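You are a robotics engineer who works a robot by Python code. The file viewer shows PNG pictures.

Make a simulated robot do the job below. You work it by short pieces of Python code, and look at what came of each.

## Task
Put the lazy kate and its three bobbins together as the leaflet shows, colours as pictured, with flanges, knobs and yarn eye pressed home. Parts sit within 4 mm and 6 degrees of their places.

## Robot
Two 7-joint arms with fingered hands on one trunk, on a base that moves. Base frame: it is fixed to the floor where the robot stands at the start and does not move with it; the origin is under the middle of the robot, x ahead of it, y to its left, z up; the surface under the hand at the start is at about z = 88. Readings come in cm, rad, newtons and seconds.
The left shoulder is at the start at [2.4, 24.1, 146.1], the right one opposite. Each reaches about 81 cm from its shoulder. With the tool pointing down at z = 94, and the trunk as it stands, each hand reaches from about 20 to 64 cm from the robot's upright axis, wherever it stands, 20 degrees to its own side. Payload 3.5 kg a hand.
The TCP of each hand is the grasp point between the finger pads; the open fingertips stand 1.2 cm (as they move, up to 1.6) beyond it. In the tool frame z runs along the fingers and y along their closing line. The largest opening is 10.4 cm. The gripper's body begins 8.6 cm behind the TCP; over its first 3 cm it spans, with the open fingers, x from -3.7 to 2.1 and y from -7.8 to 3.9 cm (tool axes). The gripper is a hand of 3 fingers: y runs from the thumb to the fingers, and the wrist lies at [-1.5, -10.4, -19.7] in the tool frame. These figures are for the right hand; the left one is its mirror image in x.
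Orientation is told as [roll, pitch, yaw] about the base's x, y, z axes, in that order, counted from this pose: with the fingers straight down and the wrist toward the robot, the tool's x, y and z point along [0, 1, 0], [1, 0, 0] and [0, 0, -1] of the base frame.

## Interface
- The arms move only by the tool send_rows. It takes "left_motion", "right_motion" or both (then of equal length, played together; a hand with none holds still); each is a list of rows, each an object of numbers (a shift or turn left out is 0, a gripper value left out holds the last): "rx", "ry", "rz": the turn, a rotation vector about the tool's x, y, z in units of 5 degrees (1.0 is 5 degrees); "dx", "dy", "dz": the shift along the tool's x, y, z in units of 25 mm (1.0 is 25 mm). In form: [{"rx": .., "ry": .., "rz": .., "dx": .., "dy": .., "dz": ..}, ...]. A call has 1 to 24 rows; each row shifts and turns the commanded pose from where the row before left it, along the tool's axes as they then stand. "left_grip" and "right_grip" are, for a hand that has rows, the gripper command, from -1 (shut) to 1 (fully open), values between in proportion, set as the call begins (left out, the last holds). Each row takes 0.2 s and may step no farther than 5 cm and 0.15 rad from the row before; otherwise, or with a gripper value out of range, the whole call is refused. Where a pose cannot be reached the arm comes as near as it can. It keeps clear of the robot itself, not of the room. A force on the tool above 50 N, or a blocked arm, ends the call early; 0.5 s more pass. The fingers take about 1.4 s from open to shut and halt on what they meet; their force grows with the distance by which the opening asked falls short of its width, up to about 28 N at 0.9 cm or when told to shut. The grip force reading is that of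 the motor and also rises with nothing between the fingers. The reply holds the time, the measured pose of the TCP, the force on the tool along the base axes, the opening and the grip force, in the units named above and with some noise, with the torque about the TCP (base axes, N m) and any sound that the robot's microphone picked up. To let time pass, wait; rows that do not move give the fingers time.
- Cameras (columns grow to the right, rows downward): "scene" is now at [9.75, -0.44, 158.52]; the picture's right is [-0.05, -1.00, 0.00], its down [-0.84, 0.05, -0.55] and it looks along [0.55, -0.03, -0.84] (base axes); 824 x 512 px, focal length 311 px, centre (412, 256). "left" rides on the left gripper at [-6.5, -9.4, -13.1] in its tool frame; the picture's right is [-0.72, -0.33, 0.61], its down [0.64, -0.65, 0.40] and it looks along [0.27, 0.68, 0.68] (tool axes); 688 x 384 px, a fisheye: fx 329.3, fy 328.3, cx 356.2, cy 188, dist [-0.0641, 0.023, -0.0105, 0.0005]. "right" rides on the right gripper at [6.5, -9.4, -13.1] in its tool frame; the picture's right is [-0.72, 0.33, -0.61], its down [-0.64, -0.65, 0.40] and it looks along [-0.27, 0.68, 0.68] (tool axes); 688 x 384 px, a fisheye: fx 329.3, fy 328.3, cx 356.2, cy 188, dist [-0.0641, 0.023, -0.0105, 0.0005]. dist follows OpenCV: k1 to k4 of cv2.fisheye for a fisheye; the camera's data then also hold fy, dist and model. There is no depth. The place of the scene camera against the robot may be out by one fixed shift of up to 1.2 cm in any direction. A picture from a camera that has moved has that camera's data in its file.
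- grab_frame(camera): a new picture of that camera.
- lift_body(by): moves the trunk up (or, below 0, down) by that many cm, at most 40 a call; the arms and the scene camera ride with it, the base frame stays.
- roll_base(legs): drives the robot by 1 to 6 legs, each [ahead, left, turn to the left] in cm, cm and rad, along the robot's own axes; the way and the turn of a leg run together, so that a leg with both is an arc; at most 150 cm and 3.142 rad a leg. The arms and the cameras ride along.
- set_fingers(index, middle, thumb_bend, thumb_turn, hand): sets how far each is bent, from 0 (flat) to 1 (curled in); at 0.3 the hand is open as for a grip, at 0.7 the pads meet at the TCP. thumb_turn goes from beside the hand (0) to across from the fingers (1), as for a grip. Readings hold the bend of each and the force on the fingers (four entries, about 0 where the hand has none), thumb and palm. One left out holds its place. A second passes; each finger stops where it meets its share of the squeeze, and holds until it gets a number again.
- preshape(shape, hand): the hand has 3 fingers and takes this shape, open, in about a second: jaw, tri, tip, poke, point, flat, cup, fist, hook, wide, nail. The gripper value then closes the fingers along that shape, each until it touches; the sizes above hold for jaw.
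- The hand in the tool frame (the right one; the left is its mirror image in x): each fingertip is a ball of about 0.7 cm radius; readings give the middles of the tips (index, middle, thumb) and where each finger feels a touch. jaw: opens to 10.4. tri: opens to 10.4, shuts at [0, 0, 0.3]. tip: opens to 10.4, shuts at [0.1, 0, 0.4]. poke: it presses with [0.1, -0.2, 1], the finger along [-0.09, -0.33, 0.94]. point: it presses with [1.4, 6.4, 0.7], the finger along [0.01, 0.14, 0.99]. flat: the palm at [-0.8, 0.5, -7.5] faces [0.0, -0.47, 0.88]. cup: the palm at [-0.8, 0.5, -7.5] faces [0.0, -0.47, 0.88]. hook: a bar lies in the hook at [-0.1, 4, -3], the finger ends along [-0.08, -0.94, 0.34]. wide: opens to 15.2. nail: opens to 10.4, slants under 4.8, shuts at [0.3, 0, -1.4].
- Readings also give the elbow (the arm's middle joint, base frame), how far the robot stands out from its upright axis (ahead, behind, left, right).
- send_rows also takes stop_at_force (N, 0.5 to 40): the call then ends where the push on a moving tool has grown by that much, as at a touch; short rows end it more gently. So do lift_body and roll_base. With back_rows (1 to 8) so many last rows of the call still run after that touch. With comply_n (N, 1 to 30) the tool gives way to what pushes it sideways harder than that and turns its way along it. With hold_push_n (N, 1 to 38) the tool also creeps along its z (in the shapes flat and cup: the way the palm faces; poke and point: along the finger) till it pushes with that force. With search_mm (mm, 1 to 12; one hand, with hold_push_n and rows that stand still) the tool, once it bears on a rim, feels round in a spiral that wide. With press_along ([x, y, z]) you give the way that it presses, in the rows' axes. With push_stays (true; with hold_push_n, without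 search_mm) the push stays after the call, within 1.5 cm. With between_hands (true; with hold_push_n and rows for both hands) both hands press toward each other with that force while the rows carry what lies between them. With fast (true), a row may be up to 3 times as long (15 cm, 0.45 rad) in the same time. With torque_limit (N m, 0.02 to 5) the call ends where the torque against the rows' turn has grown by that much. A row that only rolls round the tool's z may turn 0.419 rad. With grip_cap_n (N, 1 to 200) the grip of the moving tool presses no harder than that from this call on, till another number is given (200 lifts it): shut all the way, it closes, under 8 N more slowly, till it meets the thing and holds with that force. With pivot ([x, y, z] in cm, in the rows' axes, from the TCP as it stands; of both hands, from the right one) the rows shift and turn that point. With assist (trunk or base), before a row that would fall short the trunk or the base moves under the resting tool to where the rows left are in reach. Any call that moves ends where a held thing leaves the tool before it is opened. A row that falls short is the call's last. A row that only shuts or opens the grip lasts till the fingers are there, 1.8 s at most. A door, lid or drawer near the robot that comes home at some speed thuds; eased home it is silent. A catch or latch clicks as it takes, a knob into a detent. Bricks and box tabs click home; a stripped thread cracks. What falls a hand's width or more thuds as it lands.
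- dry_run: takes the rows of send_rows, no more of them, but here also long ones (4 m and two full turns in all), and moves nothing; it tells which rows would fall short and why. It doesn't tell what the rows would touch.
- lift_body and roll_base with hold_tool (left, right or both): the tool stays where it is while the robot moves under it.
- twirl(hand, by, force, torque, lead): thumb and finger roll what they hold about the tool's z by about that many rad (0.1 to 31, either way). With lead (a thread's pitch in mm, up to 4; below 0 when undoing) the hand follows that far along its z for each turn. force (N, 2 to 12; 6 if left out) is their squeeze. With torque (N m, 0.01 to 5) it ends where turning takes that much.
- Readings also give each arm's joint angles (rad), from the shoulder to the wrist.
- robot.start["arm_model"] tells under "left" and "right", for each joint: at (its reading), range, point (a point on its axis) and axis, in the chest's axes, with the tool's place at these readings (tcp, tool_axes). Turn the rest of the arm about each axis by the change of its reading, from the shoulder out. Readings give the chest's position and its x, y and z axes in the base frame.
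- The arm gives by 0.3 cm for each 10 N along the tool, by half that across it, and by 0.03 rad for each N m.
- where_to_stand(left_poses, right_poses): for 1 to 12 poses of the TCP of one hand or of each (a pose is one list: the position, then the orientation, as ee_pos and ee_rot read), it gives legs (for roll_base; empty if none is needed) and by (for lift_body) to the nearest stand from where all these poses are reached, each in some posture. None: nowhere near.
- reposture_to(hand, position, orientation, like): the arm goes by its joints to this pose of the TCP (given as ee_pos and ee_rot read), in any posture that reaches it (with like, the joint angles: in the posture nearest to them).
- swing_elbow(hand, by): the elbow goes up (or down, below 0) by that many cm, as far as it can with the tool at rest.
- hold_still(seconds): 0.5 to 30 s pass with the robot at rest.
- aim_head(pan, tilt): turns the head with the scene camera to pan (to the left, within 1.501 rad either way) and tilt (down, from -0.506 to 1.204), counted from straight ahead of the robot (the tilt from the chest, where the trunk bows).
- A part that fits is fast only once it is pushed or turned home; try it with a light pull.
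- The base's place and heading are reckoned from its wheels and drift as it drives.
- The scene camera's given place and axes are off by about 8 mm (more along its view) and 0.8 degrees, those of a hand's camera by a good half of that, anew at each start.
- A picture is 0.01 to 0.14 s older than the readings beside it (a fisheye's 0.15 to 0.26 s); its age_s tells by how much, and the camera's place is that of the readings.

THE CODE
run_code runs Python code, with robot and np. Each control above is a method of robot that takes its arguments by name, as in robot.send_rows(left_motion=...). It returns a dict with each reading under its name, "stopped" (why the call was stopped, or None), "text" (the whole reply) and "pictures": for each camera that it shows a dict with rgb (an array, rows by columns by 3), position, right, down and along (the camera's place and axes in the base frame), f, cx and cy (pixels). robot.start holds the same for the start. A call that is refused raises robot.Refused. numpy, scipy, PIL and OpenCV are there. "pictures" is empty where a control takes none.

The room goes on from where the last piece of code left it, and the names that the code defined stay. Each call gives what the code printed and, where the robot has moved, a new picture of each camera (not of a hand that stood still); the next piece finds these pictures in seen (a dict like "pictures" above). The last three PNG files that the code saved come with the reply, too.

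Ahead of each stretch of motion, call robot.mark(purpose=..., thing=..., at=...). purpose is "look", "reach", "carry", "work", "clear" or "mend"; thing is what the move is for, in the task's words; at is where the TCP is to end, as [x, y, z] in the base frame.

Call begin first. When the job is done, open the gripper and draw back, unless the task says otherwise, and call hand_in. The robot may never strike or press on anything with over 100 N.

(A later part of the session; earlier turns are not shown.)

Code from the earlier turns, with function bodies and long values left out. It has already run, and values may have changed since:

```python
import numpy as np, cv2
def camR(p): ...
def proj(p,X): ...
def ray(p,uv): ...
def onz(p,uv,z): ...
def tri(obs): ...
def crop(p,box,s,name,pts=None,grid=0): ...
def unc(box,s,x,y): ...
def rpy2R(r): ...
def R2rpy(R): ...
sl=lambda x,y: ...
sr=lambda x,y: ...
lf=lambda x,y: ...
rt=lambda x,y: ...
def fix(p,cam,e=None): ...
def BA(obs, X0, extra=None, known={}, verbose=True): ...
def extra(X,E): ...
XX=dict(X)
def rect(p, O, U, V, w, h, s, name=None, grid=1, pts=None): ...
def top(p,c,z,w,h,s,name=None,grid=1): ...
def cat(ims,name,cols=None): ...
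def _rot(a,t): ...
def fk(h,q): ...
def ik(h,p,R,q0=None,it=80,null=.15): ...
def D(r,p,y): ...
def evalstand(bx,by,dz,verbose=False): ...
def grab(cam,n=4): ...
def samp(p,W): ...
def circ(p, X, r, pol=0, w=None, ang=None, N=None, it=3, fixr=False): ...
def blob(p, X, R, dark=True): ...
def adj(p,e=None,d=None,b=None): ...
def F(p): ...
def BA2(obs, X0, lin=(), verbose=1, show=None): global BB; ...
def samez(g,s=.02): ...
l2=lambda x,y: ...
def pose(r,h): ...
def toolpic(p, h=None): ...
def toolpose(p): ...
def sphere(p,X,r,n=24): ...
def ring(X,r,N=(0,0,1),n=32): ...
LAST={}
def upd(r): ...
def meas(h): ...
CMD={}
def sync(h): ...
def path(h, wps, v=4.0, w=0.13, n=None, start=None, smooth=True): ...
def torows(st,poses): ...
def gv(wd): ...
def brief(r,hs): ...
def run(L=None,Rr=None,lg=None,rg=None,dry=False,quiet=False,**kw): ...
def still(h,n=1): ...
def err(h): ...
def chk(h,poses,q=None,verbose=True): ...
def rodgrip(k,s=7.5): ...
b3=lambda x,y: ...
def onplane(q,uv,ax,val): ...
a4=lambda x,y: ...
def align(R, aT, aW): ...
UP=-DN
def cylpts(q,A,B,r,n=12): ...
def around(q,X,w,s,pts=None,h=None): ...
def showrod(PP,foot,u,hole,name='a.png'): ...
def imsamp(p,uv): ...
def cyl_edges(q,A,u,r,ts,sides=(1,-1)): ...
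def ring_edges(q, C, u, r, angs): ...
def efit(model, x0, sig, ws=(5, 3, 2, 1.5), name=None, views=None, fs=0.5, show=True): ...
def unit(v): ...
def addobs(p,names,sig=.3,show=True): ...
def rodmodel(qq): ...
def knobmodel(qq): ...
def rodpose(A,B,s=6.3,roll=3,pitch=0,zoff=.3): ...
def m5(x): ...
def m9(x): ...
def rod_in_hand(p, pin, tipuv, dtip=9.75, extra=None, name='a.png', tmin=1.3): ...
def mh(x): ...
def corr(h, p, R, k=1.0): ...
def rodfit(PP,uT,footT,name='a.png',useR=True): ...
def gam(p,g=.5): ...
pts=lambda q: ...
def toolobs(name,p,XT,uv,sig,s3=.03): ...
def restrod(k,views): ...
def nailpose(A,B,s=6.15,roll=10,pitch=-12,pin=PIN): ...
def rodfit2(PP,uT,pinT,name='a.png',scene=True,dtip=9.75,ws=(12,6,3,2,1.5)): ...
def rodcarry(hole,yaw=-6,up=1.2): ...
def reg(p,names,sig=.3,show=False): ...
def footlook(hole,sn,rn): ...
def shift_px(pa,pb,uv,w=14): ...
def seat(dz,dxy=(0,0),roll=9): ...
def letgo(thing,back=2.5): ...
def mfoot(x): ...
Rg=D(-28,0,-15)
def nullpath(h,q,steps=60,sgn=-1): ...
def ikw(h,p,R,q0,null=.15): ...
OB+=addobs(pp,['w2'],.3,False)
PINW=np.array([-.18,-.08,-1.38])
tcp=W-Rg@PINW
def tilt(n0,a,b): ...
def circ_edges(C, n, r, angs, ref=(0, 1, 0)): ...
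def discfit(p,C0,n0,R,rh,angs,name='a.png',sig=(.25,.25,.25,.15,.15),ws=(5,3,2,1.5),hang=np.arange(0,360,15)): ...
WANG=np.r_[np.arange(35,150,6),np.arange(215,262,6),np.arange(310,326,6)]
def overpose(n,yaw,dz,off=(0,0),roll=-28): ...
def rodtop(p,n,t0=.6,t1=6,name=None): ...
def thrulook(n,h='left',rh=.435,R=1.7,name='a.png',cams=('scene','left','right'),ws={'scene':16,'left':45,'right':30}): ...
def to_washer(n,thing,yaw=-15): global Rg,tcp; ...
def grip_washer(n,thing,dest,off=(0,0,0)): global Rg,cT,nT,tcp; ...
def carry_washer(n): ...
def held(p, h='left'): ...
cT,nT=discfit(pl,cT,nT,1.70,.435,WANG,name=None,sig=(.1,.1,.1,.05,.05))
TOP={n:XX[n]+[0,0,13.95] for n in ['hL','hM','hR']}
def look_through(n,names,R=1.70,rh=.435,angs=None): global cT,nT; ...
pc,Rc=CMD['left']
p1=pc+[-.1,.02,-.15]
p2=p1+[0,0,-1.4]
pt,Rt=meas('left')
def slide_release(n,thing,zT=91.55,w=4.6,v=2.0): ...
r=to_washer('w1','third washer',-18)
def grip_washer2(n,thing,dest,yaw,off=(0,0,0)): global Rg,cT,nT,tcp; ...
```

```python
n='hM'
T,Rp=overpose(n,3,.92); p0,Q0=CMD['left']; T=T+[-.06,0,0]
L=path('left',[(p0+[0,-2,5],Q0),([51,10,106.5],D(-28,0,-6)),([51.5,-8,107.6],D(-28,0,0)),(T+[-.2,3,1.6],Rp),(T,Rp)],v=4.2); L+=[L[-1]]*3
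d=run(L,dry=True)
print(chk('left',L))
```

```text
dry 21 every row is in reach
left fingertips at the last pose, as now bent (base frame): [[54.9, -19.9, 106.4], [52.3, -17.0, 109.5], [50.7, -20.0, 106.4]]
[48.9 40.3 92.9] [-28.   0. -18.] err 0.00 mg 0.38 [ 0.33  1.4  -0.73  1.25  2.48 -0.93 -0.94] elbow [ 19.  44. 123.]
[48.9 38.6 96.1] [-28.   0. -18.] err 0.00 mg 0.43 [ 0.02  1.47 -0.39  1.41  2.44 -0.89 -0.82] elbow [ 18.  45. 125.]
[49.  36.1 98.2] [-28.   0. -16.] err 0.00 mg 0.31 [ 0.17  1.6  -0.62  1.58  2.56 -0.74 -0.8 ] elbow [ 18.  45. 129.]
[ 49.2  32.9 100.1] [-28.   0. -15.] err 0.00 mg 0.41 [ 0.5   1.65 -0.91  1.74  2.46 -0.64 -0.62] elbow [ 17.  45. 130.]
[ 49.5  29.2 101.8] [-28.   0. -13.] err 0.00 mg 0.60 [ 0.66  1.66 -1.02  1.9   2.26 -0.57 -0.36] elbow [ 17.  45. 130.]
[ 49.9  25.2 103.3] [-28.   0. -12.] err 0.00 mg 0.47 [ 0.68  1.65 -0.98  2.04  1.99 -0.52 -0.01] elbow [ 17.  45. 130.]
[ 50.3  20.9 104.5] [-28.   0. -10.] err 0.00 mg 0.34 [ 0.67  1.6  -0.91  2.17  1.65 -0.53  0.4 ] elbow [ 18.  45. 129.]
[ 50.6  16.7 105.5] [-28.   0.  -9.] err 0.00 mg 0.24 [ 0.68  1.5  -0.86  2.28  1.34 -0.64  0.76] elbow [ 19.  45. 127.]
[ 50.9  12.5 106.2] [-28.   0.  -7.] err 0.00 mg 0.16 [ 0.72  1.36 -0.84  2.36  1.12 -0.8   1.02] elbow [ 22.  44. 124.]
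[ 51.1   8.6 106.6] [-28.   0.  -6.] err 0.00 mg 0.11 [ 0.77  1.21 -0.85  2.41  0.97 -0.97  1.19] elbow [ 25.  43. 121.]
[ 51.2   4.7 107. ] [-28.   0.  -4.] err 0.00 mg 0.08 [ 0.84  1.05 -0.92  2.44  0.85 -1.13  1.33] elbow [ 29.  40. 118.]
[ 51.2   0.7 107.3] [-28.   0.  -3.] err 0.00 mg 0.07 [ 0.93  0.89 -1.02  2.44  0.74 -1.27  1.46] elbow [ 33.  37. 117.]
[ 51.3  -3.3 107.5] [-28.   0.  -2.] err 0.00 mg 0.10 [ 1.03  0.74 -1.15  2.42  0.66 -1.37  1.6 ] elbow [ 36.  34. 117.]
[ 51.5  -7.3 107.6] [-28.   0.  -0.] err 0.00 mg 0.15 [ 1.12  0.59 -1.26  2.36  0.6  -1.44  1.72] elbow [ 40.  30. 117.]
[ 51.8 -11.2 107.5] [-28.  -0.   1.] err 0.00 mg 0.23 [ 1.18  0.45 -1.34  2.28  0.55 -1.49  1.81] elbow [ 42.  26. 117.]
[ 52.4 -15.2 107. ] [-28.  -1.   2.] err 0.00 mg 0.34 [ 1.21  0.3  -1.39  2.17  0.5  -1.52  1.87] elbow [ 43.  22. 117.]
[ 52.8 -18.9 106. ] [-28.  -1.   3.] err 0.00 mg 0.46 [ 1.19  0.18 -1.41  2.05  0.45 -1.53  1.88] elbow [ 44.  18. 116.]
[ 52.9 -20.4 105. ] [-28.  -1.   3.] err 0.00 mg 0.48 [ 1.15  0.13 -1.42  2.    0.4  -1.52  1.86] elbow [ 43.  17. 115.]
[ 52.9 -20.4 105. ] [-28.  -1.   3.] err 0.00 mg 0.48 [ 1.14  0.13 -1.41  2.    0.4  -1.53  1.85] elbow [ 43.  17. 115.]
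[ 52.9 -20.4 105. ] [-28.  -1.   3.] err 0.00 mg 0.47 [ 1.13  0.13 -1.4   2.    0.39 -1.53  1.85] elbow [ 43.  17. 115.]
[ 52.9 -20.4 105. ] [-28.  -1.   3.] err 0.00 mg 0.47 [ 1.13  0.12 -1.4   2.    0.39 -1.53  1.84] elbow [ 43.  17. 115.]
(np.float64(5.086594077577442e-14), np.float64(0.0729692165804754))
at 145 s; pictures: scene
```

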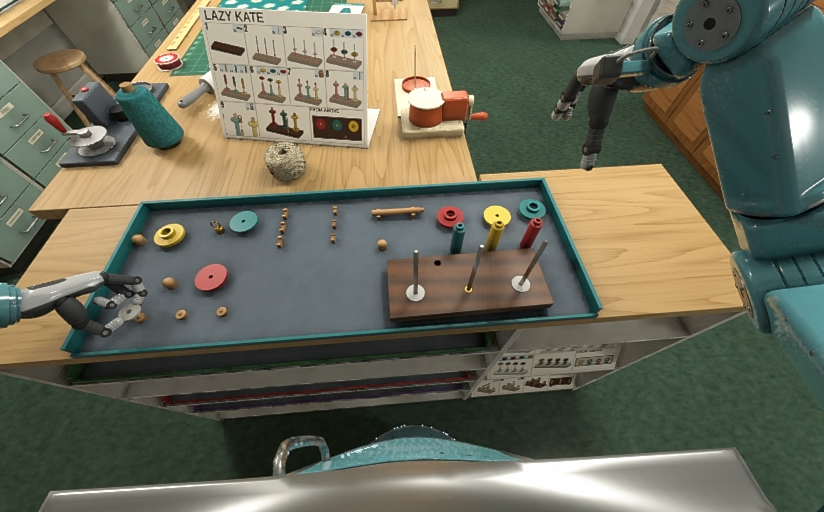

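```python
r=run(L); print(err('left'),r['left_joint angles'],r['left_elbow'])
off=look_through('hM',['hP','coreT','coreY','coreR','botR','topY'])
```

```text
t 149.1 stopped None
 left pos [52.79, -20.35, 104.98] rpy [-28.2  -1.    2.9] F [-0.6, -0.8, -0.4] T [0.01, 0.02, -0.01] w 2.65 gf 5.2 ff [5.9, 0.1, 0.0, 0.0, 5.7, 0.0]
 left_mean force: [0.25, -0.24, -0.28]
 left_touch: [[-0.31, 1.3, -1.37], None, [-0.31, -1.68, -1.29]]
 right_mean force: [-0.14, 0.33, -0.03]
 left joints allow a turn about the tool's z of: [6.283, -1.396]
(array([ 0.011, -0.144,  0.053]), array([ 0.02, -0.11, -0.14])) [1.033, 0.11, -1.325, 1.998, 0.332, -1.564, 1.751] [41.96, 16.18, 112.75]
bad botR (array([ 71.837, -18.515,  91.166]), np.float64(0.722657853703683), 0.0319192963944378, 41)
reg left 5 [-0.12  0.04  0.06] [-0.05 -0.13  0.27] px 5.14
fit [-0.388 -0.107 -1.427 -0.003 -0.074] sd [0.024 0.035 0.046 0.011 0.017] med px 0.11 n 60
[-0.388 -0.107 -1.427] off [-0.041  0.025  0.893] [-0.076 -0.005  0.997]
at 149 s; pictures: scene, left, a.png
```

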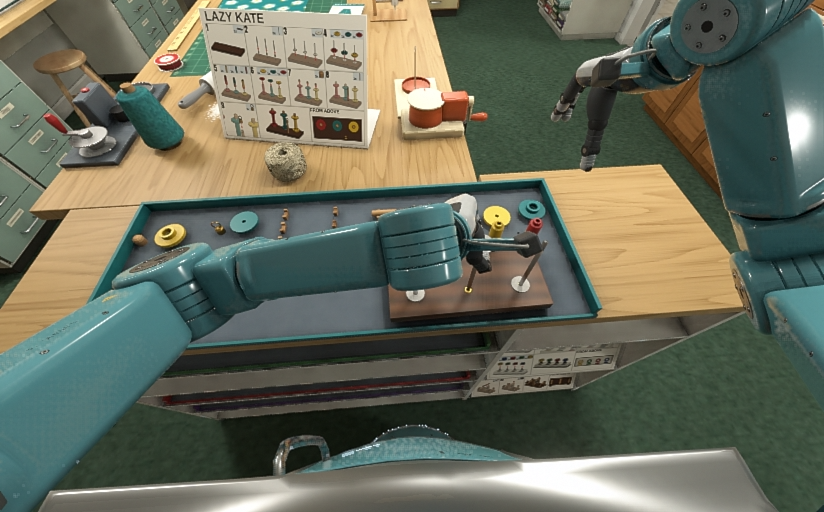

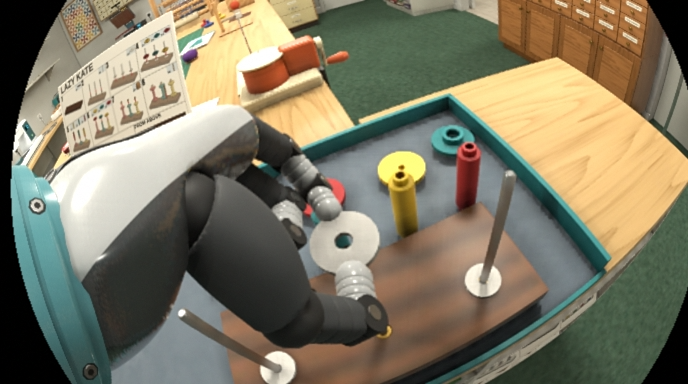

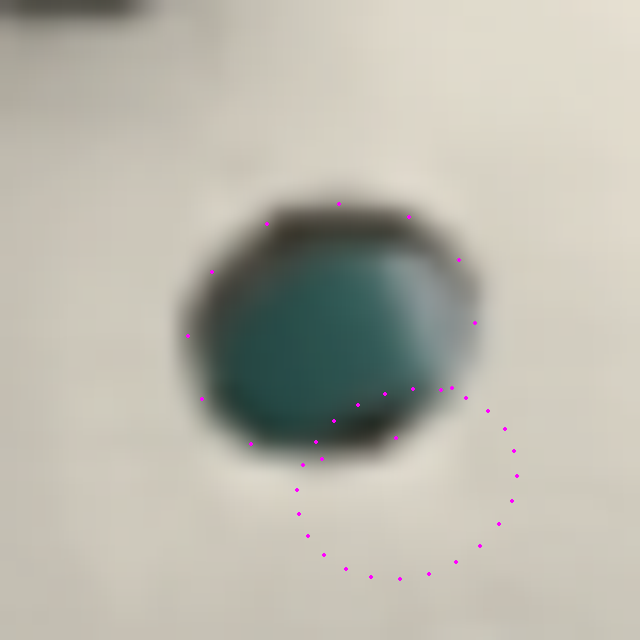

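```python
P=thrulook('hM',name='b.png')
for k in range(2): print(look_through('hM',['hP','coreY','coreR','topY','botT']))
pr=grab('right',8); q=reg(pr,['hP','coreT','coreY','coreR','botR','topY'],show=True)
around(gam(q,.8),TOP['hM'],45,8,np.vstack([proj(q,ring(TOP['hM'],.3,n=12)),proj(q,ring(held(grab('left'))[0],1.7,n=24))])).save('c.png')
```

```text
bad hP (array([ 58.631, -14.717,  91.609]), np.float64(0.8026463909477228), 0.0557160356951476, 40)
reg left 4 [-0.09  0.07  0.07] [-0.07 -0.15  0.04] px 0.32
fit [-0.385 -0.102 -1.42  -0.002 -0.004] sd [0.021 0.031 0.041 0.011 0.015] med px 0.09 n 60
[-0.385 -0.102 -1.42 ] off [-0.063  0.008  0.845] [-0.08  -0.002  0.997]
[-0.063  0.008  0.845]
bad hP (array([ 58.638, -14.809,  91.609]), np.float64(0.72908041455024), 0.06311499911108875, 47)
reg left 4 [-0.09  0.07  0.06] [-0.07 -0.15  0.04] px 0.31
fit [-0.381 -0.096 -1.413 -0.    -0.001] sd [0.021 0.031 0.041 0.011 0.015] med px 0.03 n 60
[-0.381 -0.096 -1.413] off [-0.059  0.01   0.839] [-0.081 -0.001  0.997]
[-0.059  0.01   0.839]
right hP [ 0.12 -0.08] 0.68 0.018 48
right coreT [ 0.08 -0.07] 0.43 0.006 48
right coreY [ 0.07 -0.03] 0.44 0.008 48
right coreR [ 0.07 -0.  ] 0.42 0.011 48
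right botR [ 0.06 -0.05] 0.94 0.022 48
right topY [ 0.08 -0.05] 0.42 0.012 48
reg right 6 [ 0.01  0.   -0.09] [-0.01 -0.06 -0.01] px 0.24
at 149 s; pictures: b.png, a.png, c.png
```

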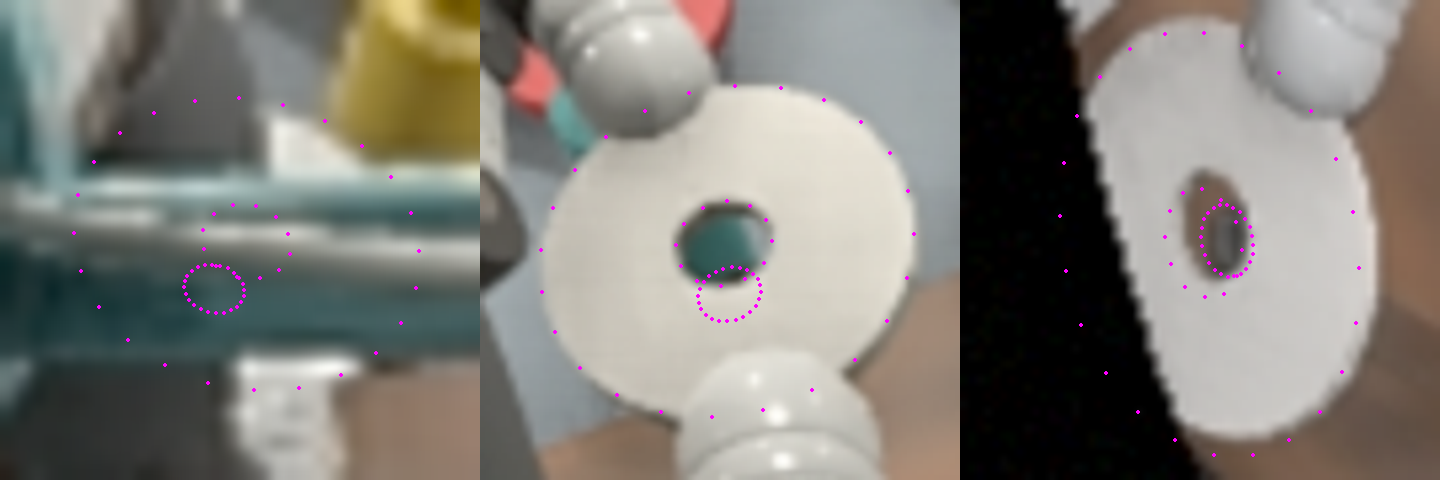

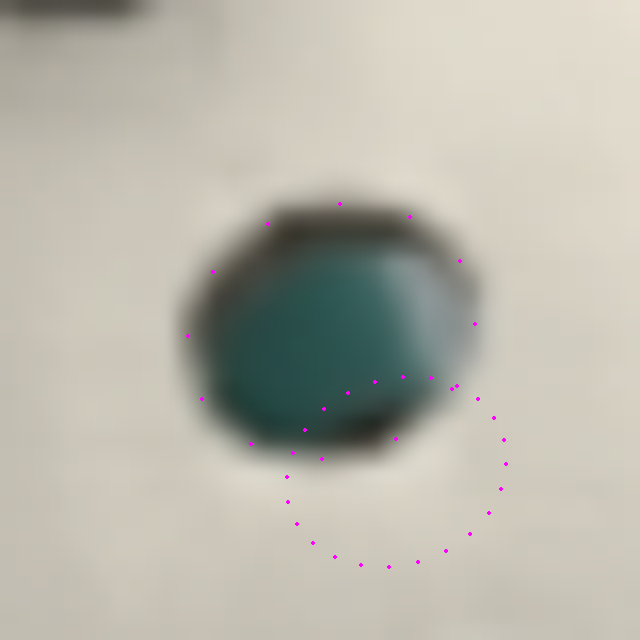

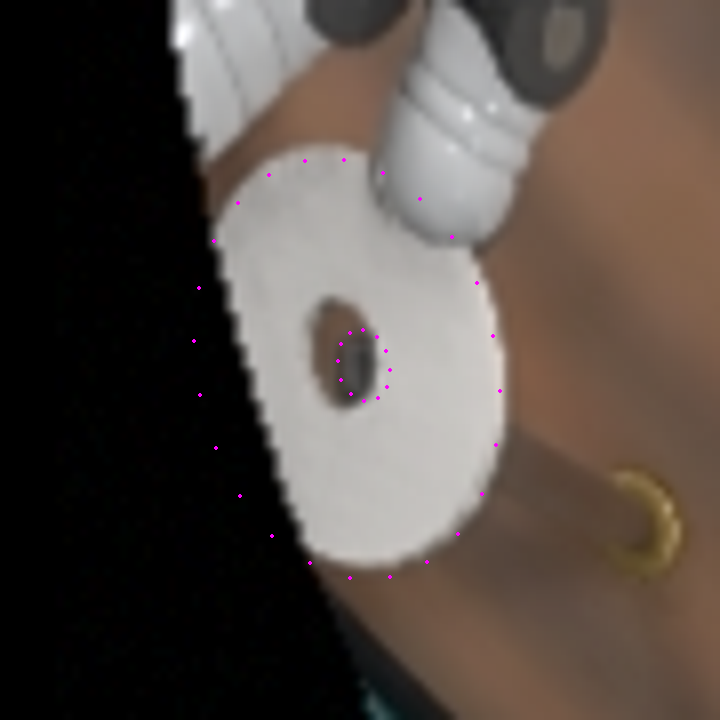

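```python
pc,Rc=CMD['left']
robot.mark(purpose='carry',thing='third washer',at=[pc[0],pc[1],91.55])
r=run(path('left',[(pc+[0,0,-1.7],Rc)],v=.6),stop_at_force=2.5)
pl=grab('left',6); crop(pl,(270,170,420,320),5,'a.png'); print(r.get('left_touch'))
pr=grab('right',6); around(gam(F(pr),.8),TOP['hM'],45,8).save('c.png')
```

```text
t 150.5 stopped None
 left pos [52.88, -20.35, 103.22] rpy [-28.2  -1.    2.9] F [-0.5, 0.1, 0.2] T [0.01, -0.03, -0.01] w 2.49 gf 5.1 ff [5.3, 0.1, 0.0, 0.0, 5.1, 0.0]
 left_touch: [[-0.15, 1.47, -1.29], None, [-0.17, -1.54, -1.31]]
 left joints allow a turn about the tool's z of: [6.283, -1.571]
[[-0.15, 1.47, -1.29], None, [-0.17, -1.54, -1.31]]
at 150 s; pictures: scene, left, a.png, c.png
```

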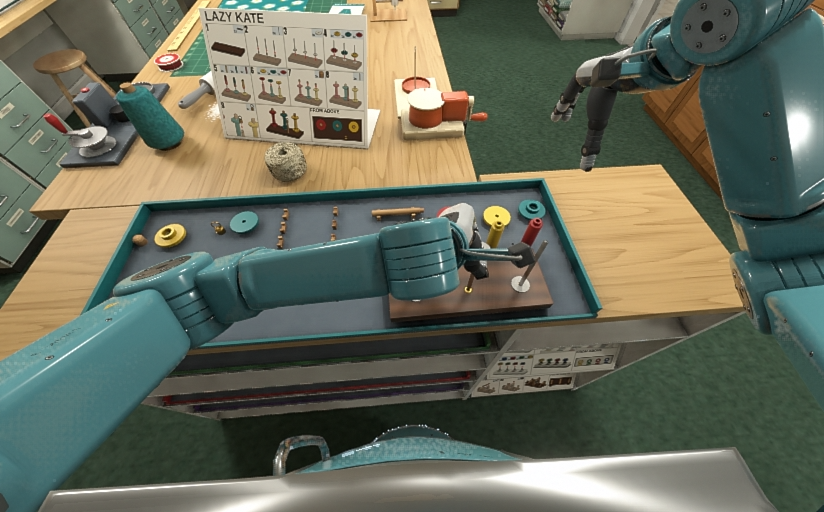

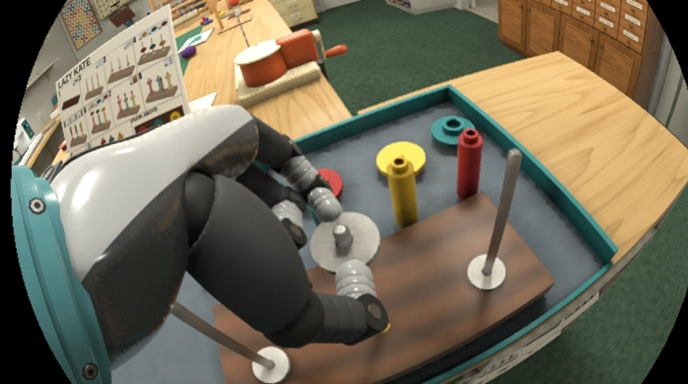

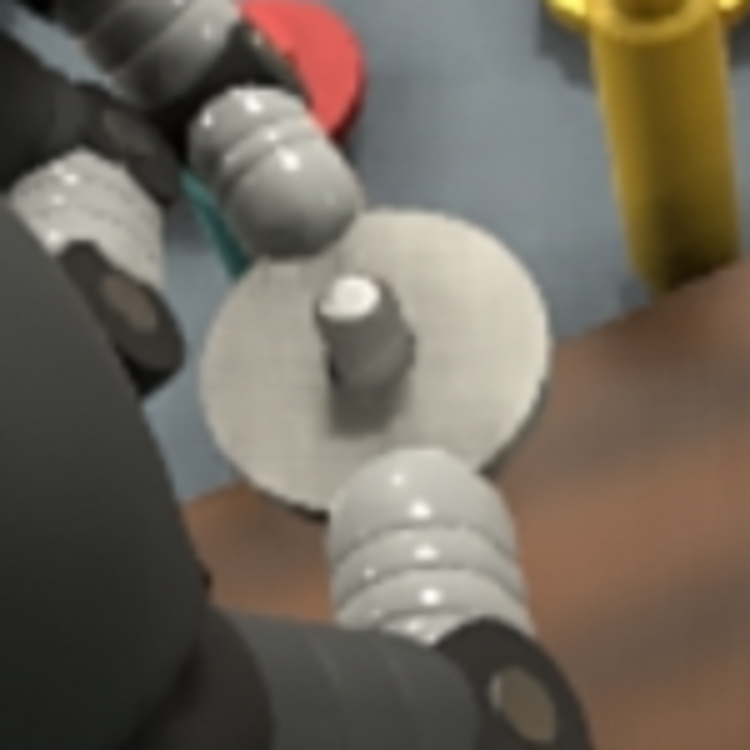

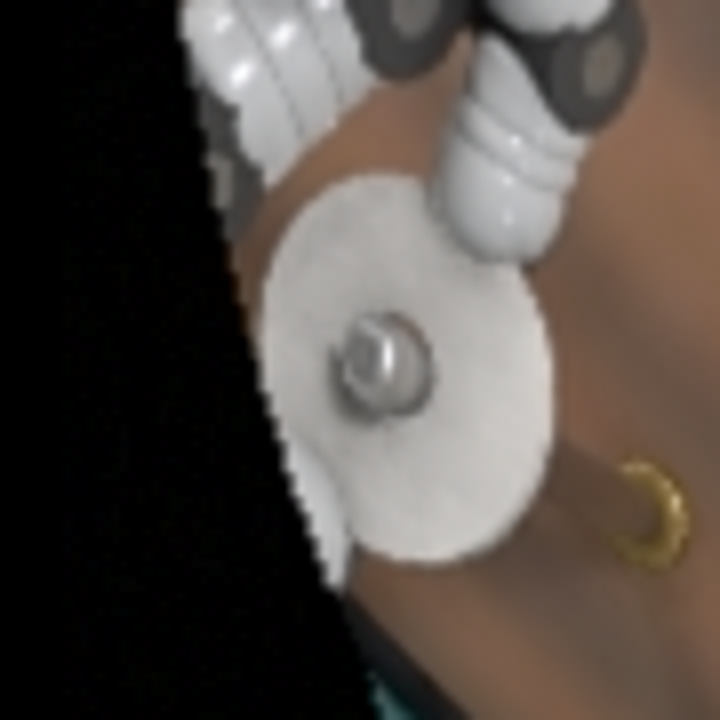

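```python
slide_release('hM','third washer')
print(LAST['left_joint angles'],LAST['left_elbow'])
```

```text
t 153.0 stopped None
 left pos [52.86, -20.44, 91.65] rpy [-28.2  -0.9   2.9] F [0.5, 0.6, -0.7] T [-0.01, -0.01, 0.03] w 2.6 gf 3.2 ff [4.3, 0.0, 0.0, 0.0, 4.0, 0.1]
 left_touch: [[-0.24, 1.47, -1.35], None, [0.01, -1.66, -1.19]]
 left joints allow a turn about the tool's z of: [6.283, -1.222]
[0.158 0.033 1.459] [[-0.24, 1.47, -1.35], None, [0.01, -1.66, -1.19]]
None [-0.1, -0.3, -0.9]
[0.838, 0.154, -1.491, 1.763, 0.084, -1.236, 1.812] [37.58, 17.08, 107.67]
at 155 s; pictures: scene, left, b.png
```

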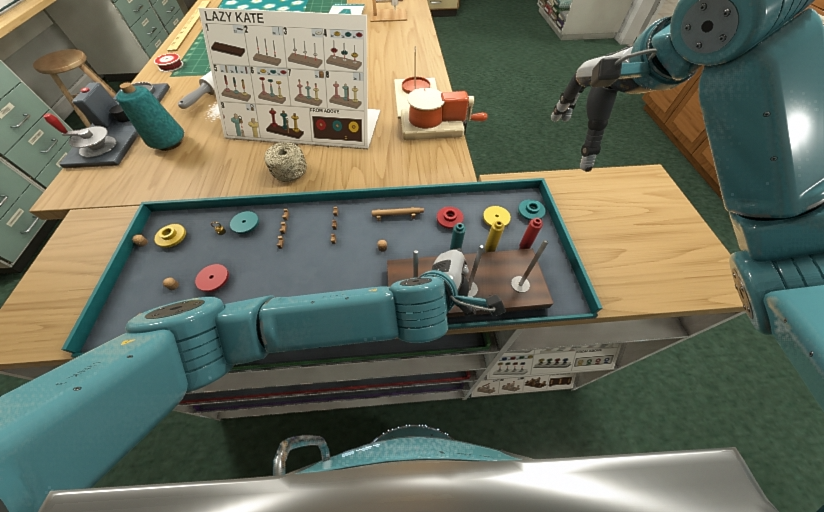

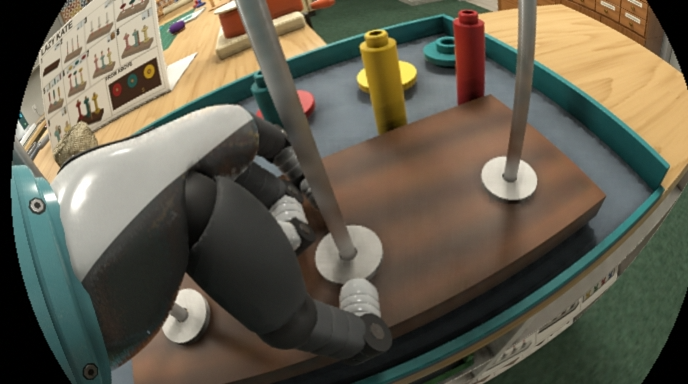

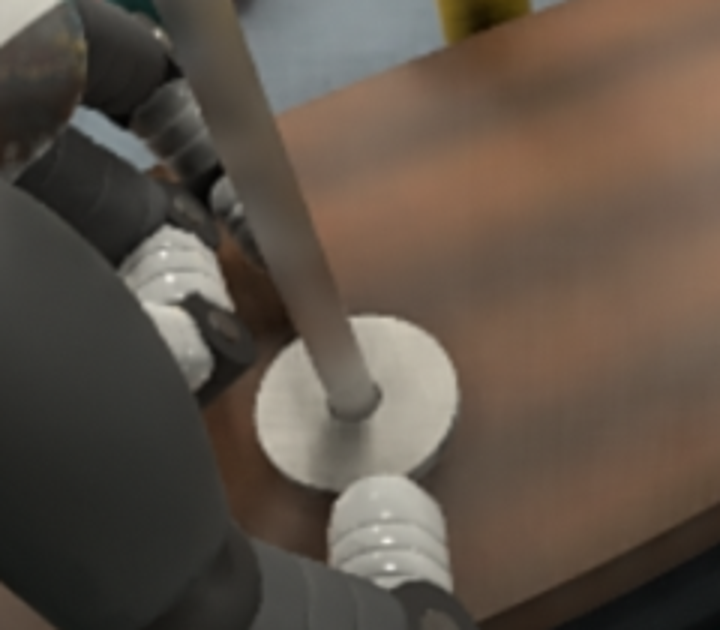

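```python
print(LAST['left_fingertips'],LAST['left_gripper_width'],LAST['left_bend'])
import io,contextlib
def quietly(f,*a,**k):
    b=io.StringIO()
    with contextlib.redirect_stdout(b): o=f(*a,**k)
    return o,b.getvalue()
p0,Q0=CMD['left']
for yaw in (-20,-10,0,10):
    Rg=D(-28,0,yaw); pre=np.array([68.08,43.46,92.8])
    L=path('left',[(p0+[0,.1,6],Q0),(np.r_[p0[0],p0[1]+.8,104.5],Q0),(np.r_[p0[0]-.2,p0[1]+5,107.3],Q0),([54,-6,107.3],D(-28,0,0)),([65.5,34,98.5],Rg),(pre,Rg)],v=4.6)
    d,s=quietly(run,L,dry=True); print(yaw,len(L),s[:200])
    o,s=quietly(chk,'left',L); print(s.splitlines()[-1],o)
```

```text
[[-0.1, 3.0, -1.39], [0.95, -0.46, -4.75], [-0.18, -3.14, -1.38]] 4.61 [0.61, 0.93, 0.39, 1.0]
-20 19 dry 19 left hand would fall short: row 17, 18, 19 (row 17: the arm is stretched; short by 1.1 cm and 0.0 rad; the last pose is in reach with the trunk moved by -20.0 cm; with assist the robot looks fo
[68.1 43.5 92.8] [-28.   0. -20.] err 8.62 mg 0.01 [ 1.23  0.67 -0.34  0.04  1.36 -1.44 -1.12] elbow [ 39.  34. 122.] (np.float64(8.616446095249541), np.float64(0.005077669315274758))
-10 19 dry 19 left hand would fall short: row 18, 19 (row 18: the arm is stretched; short by 2.9 cm and 0.0 rad; the last pose is in reach with the trunk moved by -10.0 cm; with assist the robot looks for a 
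[68.1 43.5 92.8] [-28.   0. -10.] err 5.89 mg 0.00 [ 1.21  0.67 -0.35  0.03  1.43 -1.31 -1.02] elbow [ 39.  34. 122.] (np.float64(5.892109912224207), np.float64(0.0))
0 19 dry 19 left hand would fall short: row 19 (row 19: the arm is stretched; short by 2.1 cm and 0.0 rad; the last pose is in reach with the trunk moved by -15.0 cm; with assist the robot looks for a plac
[68.1 43.5 92.8] [-28.   0.   0.] err 2.87 mg 0.00 [ 1.18  0.67 -0.33  0.03  1.45 -1.17 -0.91] elbow [ 39.  34. 121.] (np.float64(2.8744955885205803), np.float64(0.0))
10 19 dry 19 every row is in reach
left fingertips at the last pose, as now bent (base frame): [[71.0, 44.5, 94.1], [67.2, 46.4, 96.6], [65.0, 43.5, 94.1]]

[68.1 43.5 92.8] [-28.   0.  10.] err 0.00 mg 0.44 [ 0.91  0.77 -0.36  0.48  1.54 -1.01 -0.52] elbow [ 34.  36. 116.] (np.float64(4.1398321666261834e-14), np.float64(0.2026349178419773))
at 155 s; pictures: scene
```

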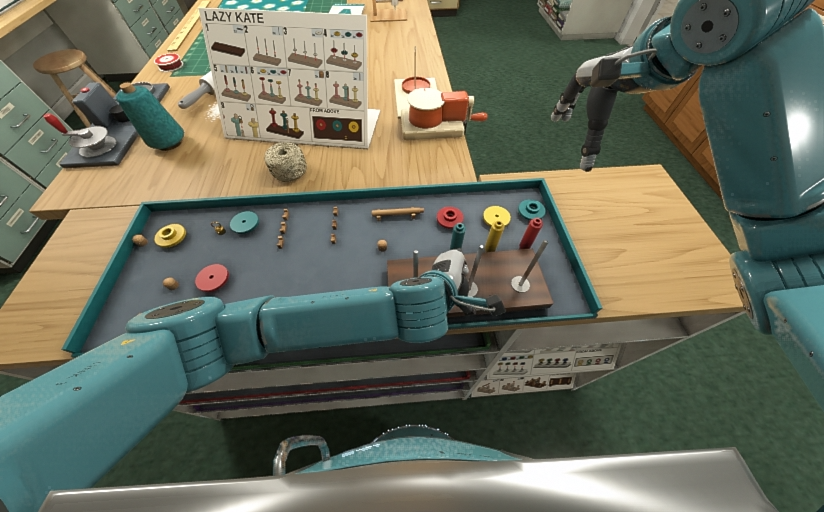

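```python
for yaw in (20,28,36,45):
    Rg=D(-28,0,yaw); pre=np.array([68.08,43.46,92.8])
    L=path('left',[(p0+[0,.1,6],Q0),(np.r_[p0[0],p0[1]+.8,104.5],Q0),(np.r_[p0[0]-.2,p0[1]+5,107.3],Q0),([54,-6,107.3],D(-28,0,3)),([65.5,34,98.5],Rg),(pre,Rg),(pre-[0,0,3.6],Rg)],v=4.6)
    d,s=quietly(run,L,dry=True); print(yaw,len(L),s[:100])
    o,s=quietly(chk,'left',L); print(s.splitlines()[-1],o)
ps=grab('scene',8); q=reg(ps,['hP','coreT','coreY','coreR','botR','topY','botT','topT','botY','topR'],show=True)
ims=[around(gam(q,.8),XX[n],22,10) for n in ('botY','botR','botT','topY','topR','topT')]
cat(ims,'a.png',3)
```

```text
20 22 dry 22 every row is in reach
left fingertips at the last pose, as now bent (base frame): [[70.8, 45.
[68.1 43.5 89.2] [-28.   0.  20.] err 0.00 mg 0.62 [ 0.73  0.78 -0.36  0.65  1.51 -0.81 -0.28] elbow [ 32.  36. 114.] (np.float64(4.260173683175413e-14), np.float64(0.18105720577784767))
28 22 dry 22 every row is in reach
left fingertips at the last pose, as now bent (base frame): [[70.6, 45.
[68.1 43.5 89.2] [-28.   0.  28.] err 0.00 mg 0.83 [ 0.66  0.89 -0.56  0.86  1.5  -0.62  0.08] elbow [ 29.  38. 114.] (np.float64(4.300527832336762e-14), np.float64(0.17450127087475087))
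36 22 dry 22 every row is in reach
left fingertips at the last pose, as now bent (base frame): [[70.3, 45.
[68.1 43.5 89.2] [-28.   0.  36.] err 0.00 mg 0.97 [ 0.67  0.98 -0.77  1.01  1.33 -0.48  0.54] elbow [ 28.  39. 115.] (np.float64(4.566733115778902e-14), np.float64(0.1683587607765813))
45 22 dry 22 every row is in reach
left fingertips at the last pose, as now bent (base frame): [[69.9, 46.
[68.1 43.5 89.2] [-28.   0.  45.] err 0.00 mg 1.09 [ 0.61  0.99 -0.73  1.13  0.92 -0.51  1.05] elbow [ 27.  39. 115.] (np.float64(4.864115326931285e-14), np.float64(0.1619526252523631))
bad hP (array([ 58.529, -14.781,  91.609]), np.float64(0.515280894962375), 0.0370588911742713, 46)
scene coreT [-0.01 -0.  ] 0.37 0.012 48
scene coreY [ 0.   -0.02] 0.39 0.011 48
scene coreR [ 0.01 -0.02] 0.37 0.017 48
scene botR [ 0.   -0.03] 0.94 0.012 48
scene topY [ 0.01 -0.03] 0.38 0.018 48
scene botT [ 0.01 -0.02] 0.95 0.024 48
scene topT [-0.06 -0.04] 0.4 0.006 48
scene botY [-0.02 -0.02] 0.93 0.023 48
scene topR [-0.01 -0.01] 0.4 0.019 48
reg scene 9 [-0.   -0.    0.01] [ 0.   -0.01  0.02] px 0.13
at 155 s; pictures: scene, a.png
```

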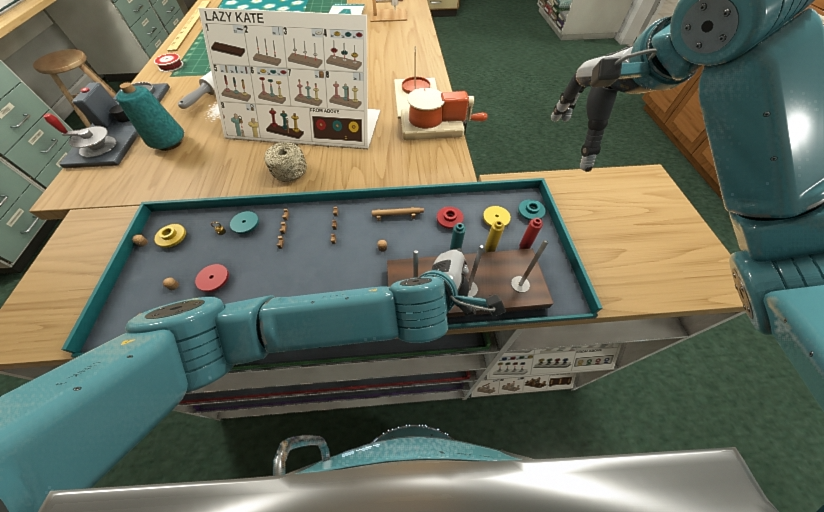

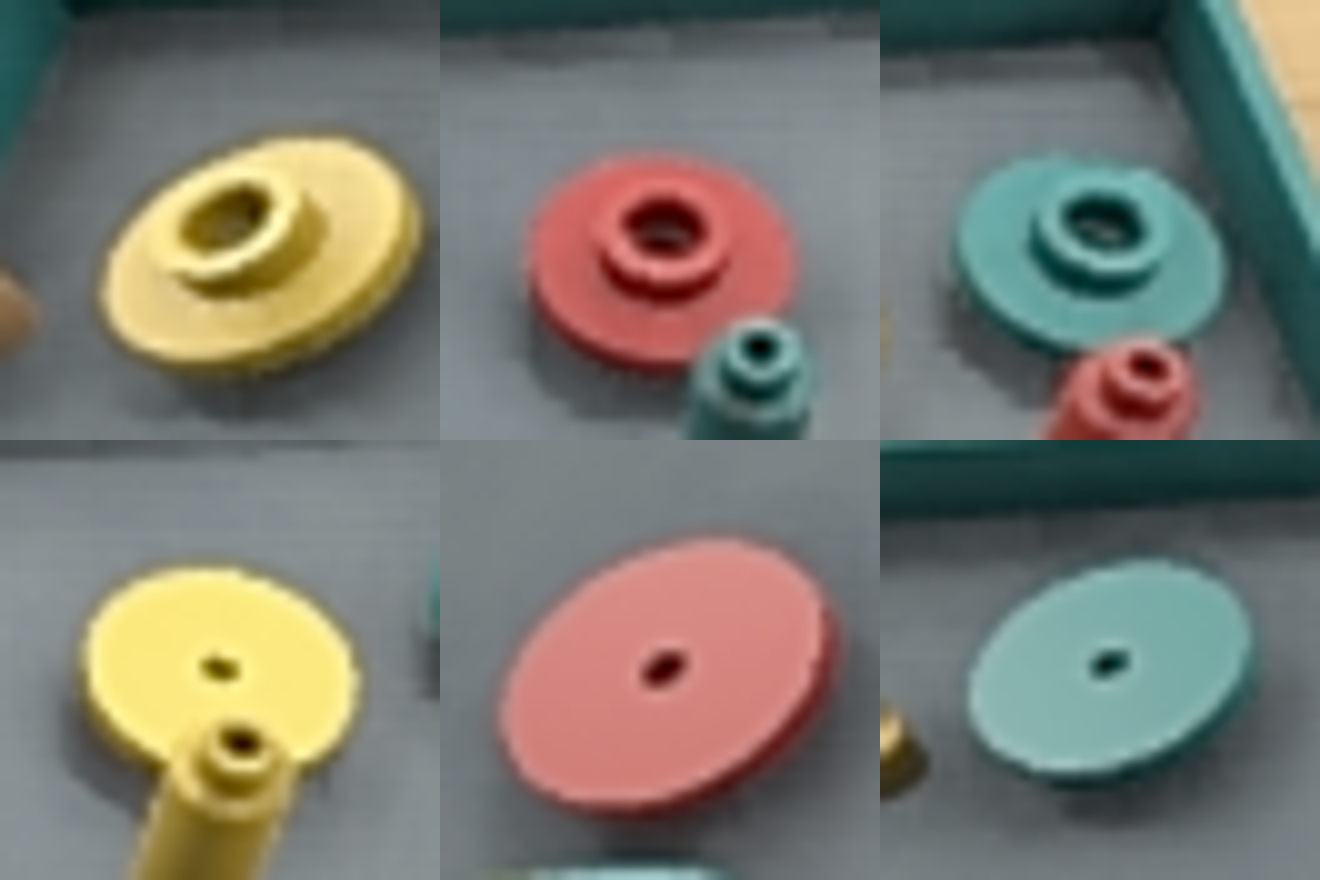

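```python
Rg=D(-28,0,25); pre=np.array([68.08,43.46,93.2])
L1=path('left',[(p0+[0,.1,6],Q0),(np.r_[p0[0],p0[1]+.8,104.5],Q0),(np.r_[p0[0]-.2,p0[1]+4,107.3],Q0)],v=4.2)
L2=path('left',[([54,-6,107.5],D(-28,0,3)),([65.5,34,99],Rg),(pre,Rg)],v=4.6,start=L1[-1]); L2+=[L2[-1]]*2
d=run(L1+L2,dry=True)
if 'every row' in d['text']:
    robot.mark(purpose='clear',thing='third washer',at=list(L1[-1][0]))
    r=run(L1,quiet=True); print(r['stopped'],r.get('left_touch'))
    robot.mark(purpose='reach',thing='yellow bottom flange',at=[68.08,43.46,89.8])
    r=run(L2,lg=gv(5.6)); print(err('left'),r['left_joint angles'],r['left_fingertips'],r['left_bend'])
    P16=grab('left',8); q=F(P16)
    around(gam(q,.8),XX['botY'],70,6,np.vstack([proj(q,ring(XX['botY'],.95)),proj(q,ring(XX['botY']-[0,0,1],3.0,n=48))])).save('a.png')
```

```text
dry 23 every row is in reach
left fingertips at the last pose, as now bent (base frame): [[70.7, 45.2, 94.5], [66.5, 46.0, 97.1], [65.1, 42.7, 94.5]]
None None
t 159.6 stopped None
 left pos [68.24, 43.42, 93.17] rpy [-28.   -0.1  24.9] F [-0.2, 0.1, -0.4] T [0.02, 0.03, 0.01] w 5.54 gf 0.0 ff [0.1, 0.1, 0.0, 0.0, 0.0, 0.0]
 left_mean force: [-0.19, 0.34, 0.19]
 right_mean force: [-0.29, 0.01, 0.16]
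 left joints allow a turn about the tool's z of: [0.0, 0.0]
(array([ 0.286, -0.146, -0.169]), array([ 0.08,  0.02, -0.13])) [0.81, 1.019, -0.855, 0.941, 1.707, -0.606, 0.096] [[0.0, 3.49, -0.77], [0.95, -0.46, -4.75], [-0.01, -3.66, -0.89]] [0.53, 0.93, 0.38, 1.0]
at 160 s; pictures: scene, left, a.png
```

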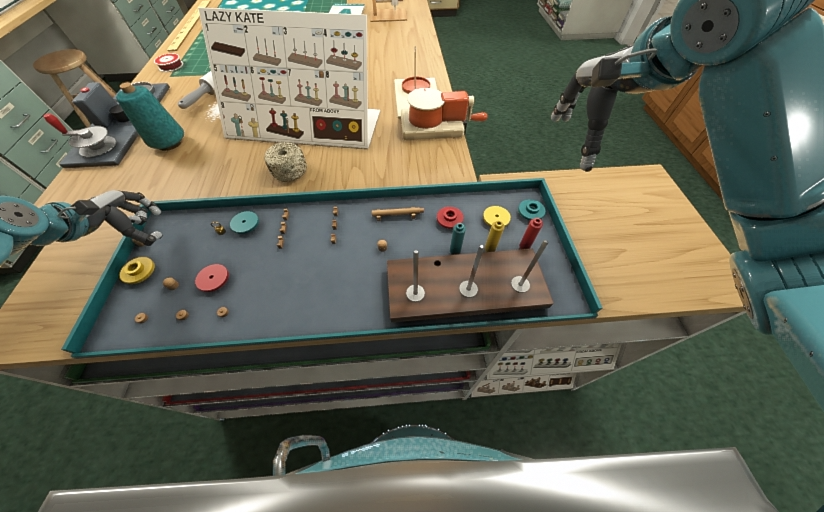

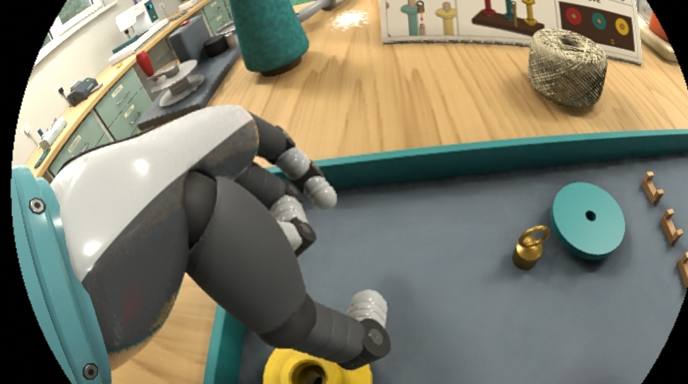

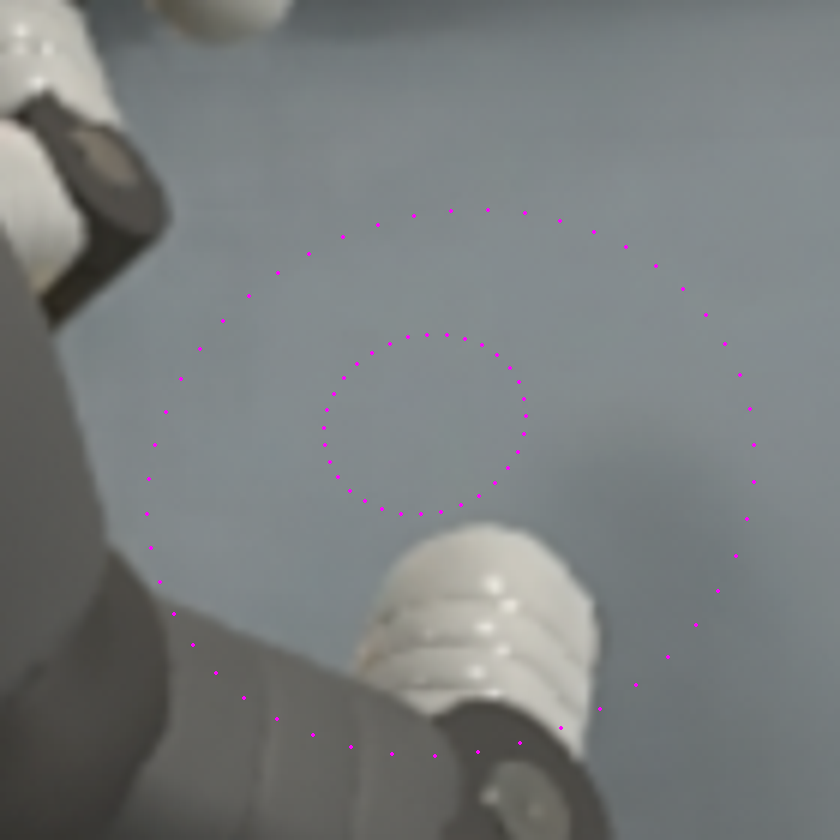

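```python
print(r['text'])
print(np.round([p for p,_ in L2],1))
ps=grab('scene',8); q=reg(ps,['hP','coreT','coreY','coreR','botR','topY','botT','topT','topR'])
crop(gam(q,.8),(60,170,280,350),5,'a.png')
print(onz(q,(135,267),91.17))
```

```text
t: 159.6
left_ee_pos: [68.24, 43.42, 93.17]
left_ee_rot: [-0.489, -0.002, 0.434]
left_wrist_force: [-0.2, 0.1, -0.4]
left_mean force: [-0.19, 0.34, 0.19]
left_ft_torque: [0.02, 0.03, 0.01]
left_gripper_width: 5.54
left_gripper_force: 0.0
left_shape: nail
left_bend: [0.53, 0.93, 0.38, 1.0]
left_finger forces: [0.1, 0.1, 0.0, 0.0, 0.0, 0.0]
left_fingertips: [[0.0, 3.49, -0.77], [0.95, -0.46, -4.75], [-0.01, -3.66, -0.89]]
left_joint angles: [0.81, 1.019, -0.855, 0.941, 1.707, -0.606, 0.096]
left_elbow: [29.09, 39.62, 117.68]
right_ee_pos: [65.58, -33.88, 114.88]
right_ee_rot: [0.0, 0.0, 0.04]
right_wrist_force: [0.3, -0.3, 0.0]
right_mean force: [-0.29, 0.01, 0.16]
right_ft_torque: [0.01, -0.01, 0.01]
right_gripper_width: 10.38
right_gripper_force: 0.0
right_shape: jaw
right_bend: [0.3, 0.3, 0.3, 0.97]
right_finger forces: [0.0, 0.0, 0.1, 0.0, 0.1, 0.1]
right_fingertips: [[0.55, 5.82, 0.34], [-1.11, 5.88, 0.43], [-0.03, -5.9, 0.21]]
right_joint angles: [0.953, 0.635, -0.403, 1.953, 0.707, -1.859, 0.565]
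right_elbow: [40.17, -49.62, 115.58]
left joints allow a turn about the tool's z of: [0.0, 0.0]
trunk travel left (down, up): [-38.9, 36.5]
robot x, y, heading: [13.18, -9.51, 0.035]
stands out: [63.0, 24.0, 61.6, 48.6]
chest position: [15.51, -9.44, 129.56]
chest axes: [[0.9969, 0.0393, -0.0675], [-0.0394, 0.9992, 0.0], [0.0674, 0.0026, 0.9977]]
head pan, tilt: [-0.054, 0.991]
[[ 53.  -13.9 107.4]
 [ 53.5  -9.3 107.5]
 [ 54.2  -4.8 107.5]
 [ 55.1  -0.3 107.3]
 [ 56.2   4.1 106.8]
 [ 57.5   8.6 106.1]
 [ 58.8  13.  105.3]
 [ 60.2  17.4 104.2]
 [ 61.6  21.7 103. ]
 [ 63.   25.9 101.8]
 [ 64.3  30.1 100.4]
 [ 65.5  34.1  99. ]
 [ 66.6  38.   97. ]
 [ 67.6  41.8  94.4]
 [ 68.1  43.5  93.2]
 [ 68.1  43.5  93.2]
 [ 68.1  43.5  93.2]]
reg scene 9 [-0.01 -0.    0.01] [ 0.01 -0.01  0.02] px 0.11
[59.098 45.891 91.17 ]
at 160 s; pictures: a.png
```

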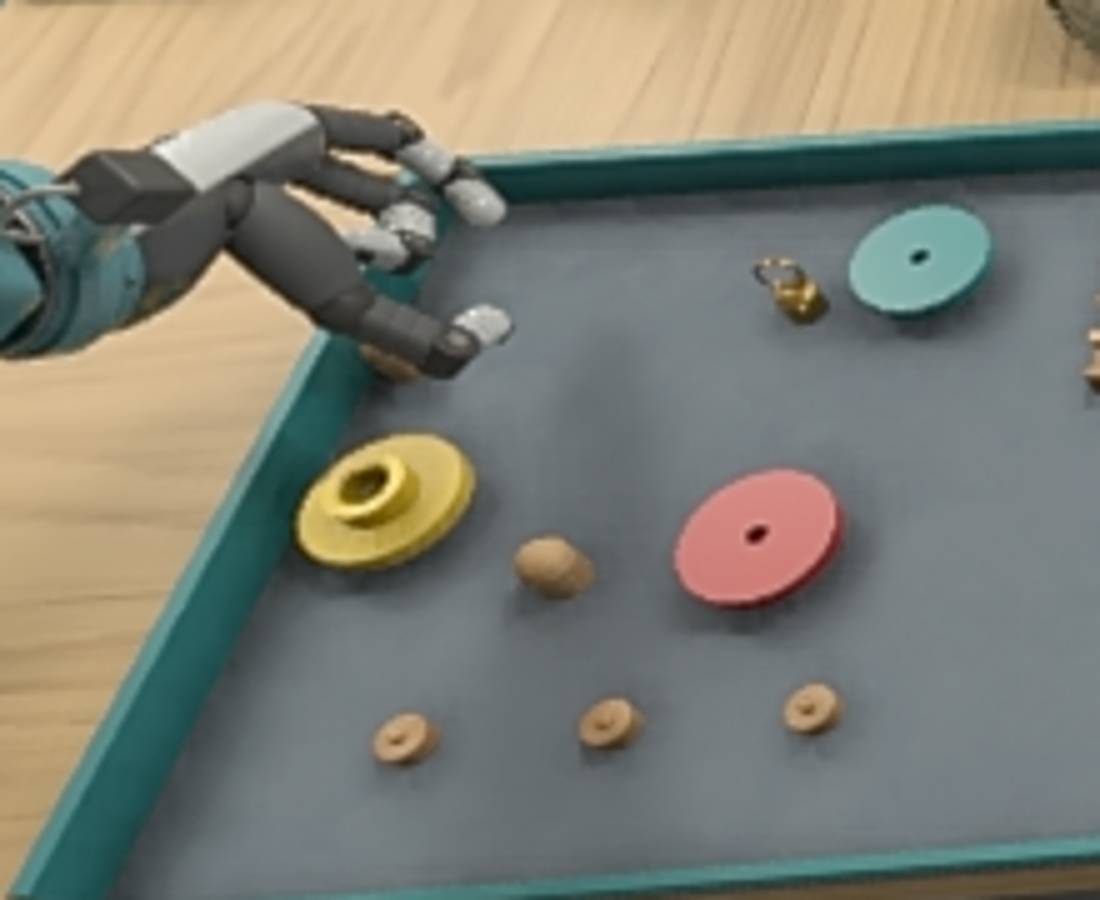

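```python
o=circ(q,np.array([59.1,45.9,91.17]),.95,1,w=.4); print(o)
XX['botY']=o[0].copy()
OB[:]=[ob for ob in OB if True]
p0,Q0=CMD['left']
for yaw in (0,8,15):
    Rg=D(-28,0,yaw); pre=np.r_[XX['botY'][:2],93.6]
    L=path('left',[((p0+pre)/2+[0,0,1.0],D(-28,0,(25+yaw)/2)),(pre,Rg),(pre-[0,0,3.6],Rg)],v=3.5)
    d,s=quietly(run,L,dry=True); print(yaw,len(L),s[:100])
    o,s=quietly(chk,'left',L); print(s.splitlines()[-1],o)
```

```text
(array([59.227, 46.478, 91.17 ]), np.float64(0.9303785801045062), 0.02051789582383612, 48)
0 6 dry 6 every row is in reach
left fingertips at the last pose, as now bent (base frame): [[62.8, 46.8
[59.2 46.5 90. ] [-28.   0.   0.] err 0.00 mg 0.39 [ 0.75  0.82 -0.07  0.43  1.49 -1.24 -0.84] elbow [ 31.  37. 115.] (np.float64(8.500441603680399e-14), np.float64(0.394131445004413))
8 5 dry 5 every row is in reach
left fingertips at the last pose, as now bent (base frame): [[62.8, 47.3
[59.2 46.5 90. ] [-28.   0.   8.] err 0.00 mg 0.73 [ 0.5   0.86 -0.02  0.76  1.54 -1.09 -0.56] elbow [ 26.  38. 113.] (np.float64(3.2920768644675024e-14), np.float64(0.7254836849990763))
15 5 dry 5 every row is in reach
left fingertips at the last pose, as now bent (base frame): [[62.6, 47.8
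[59.2 46.5 90. ] [-28.   0.  15.] err 0.00 mg 0.90 [ 0.35  0.9  -0.01  0.94  1.54 -0.96 -0.35] elbow [ 24.  39. 112.] (np.float64(4.031296849389087e-14), np.float64(0.9031483329138594))
at 160 s; pictures: scene
```

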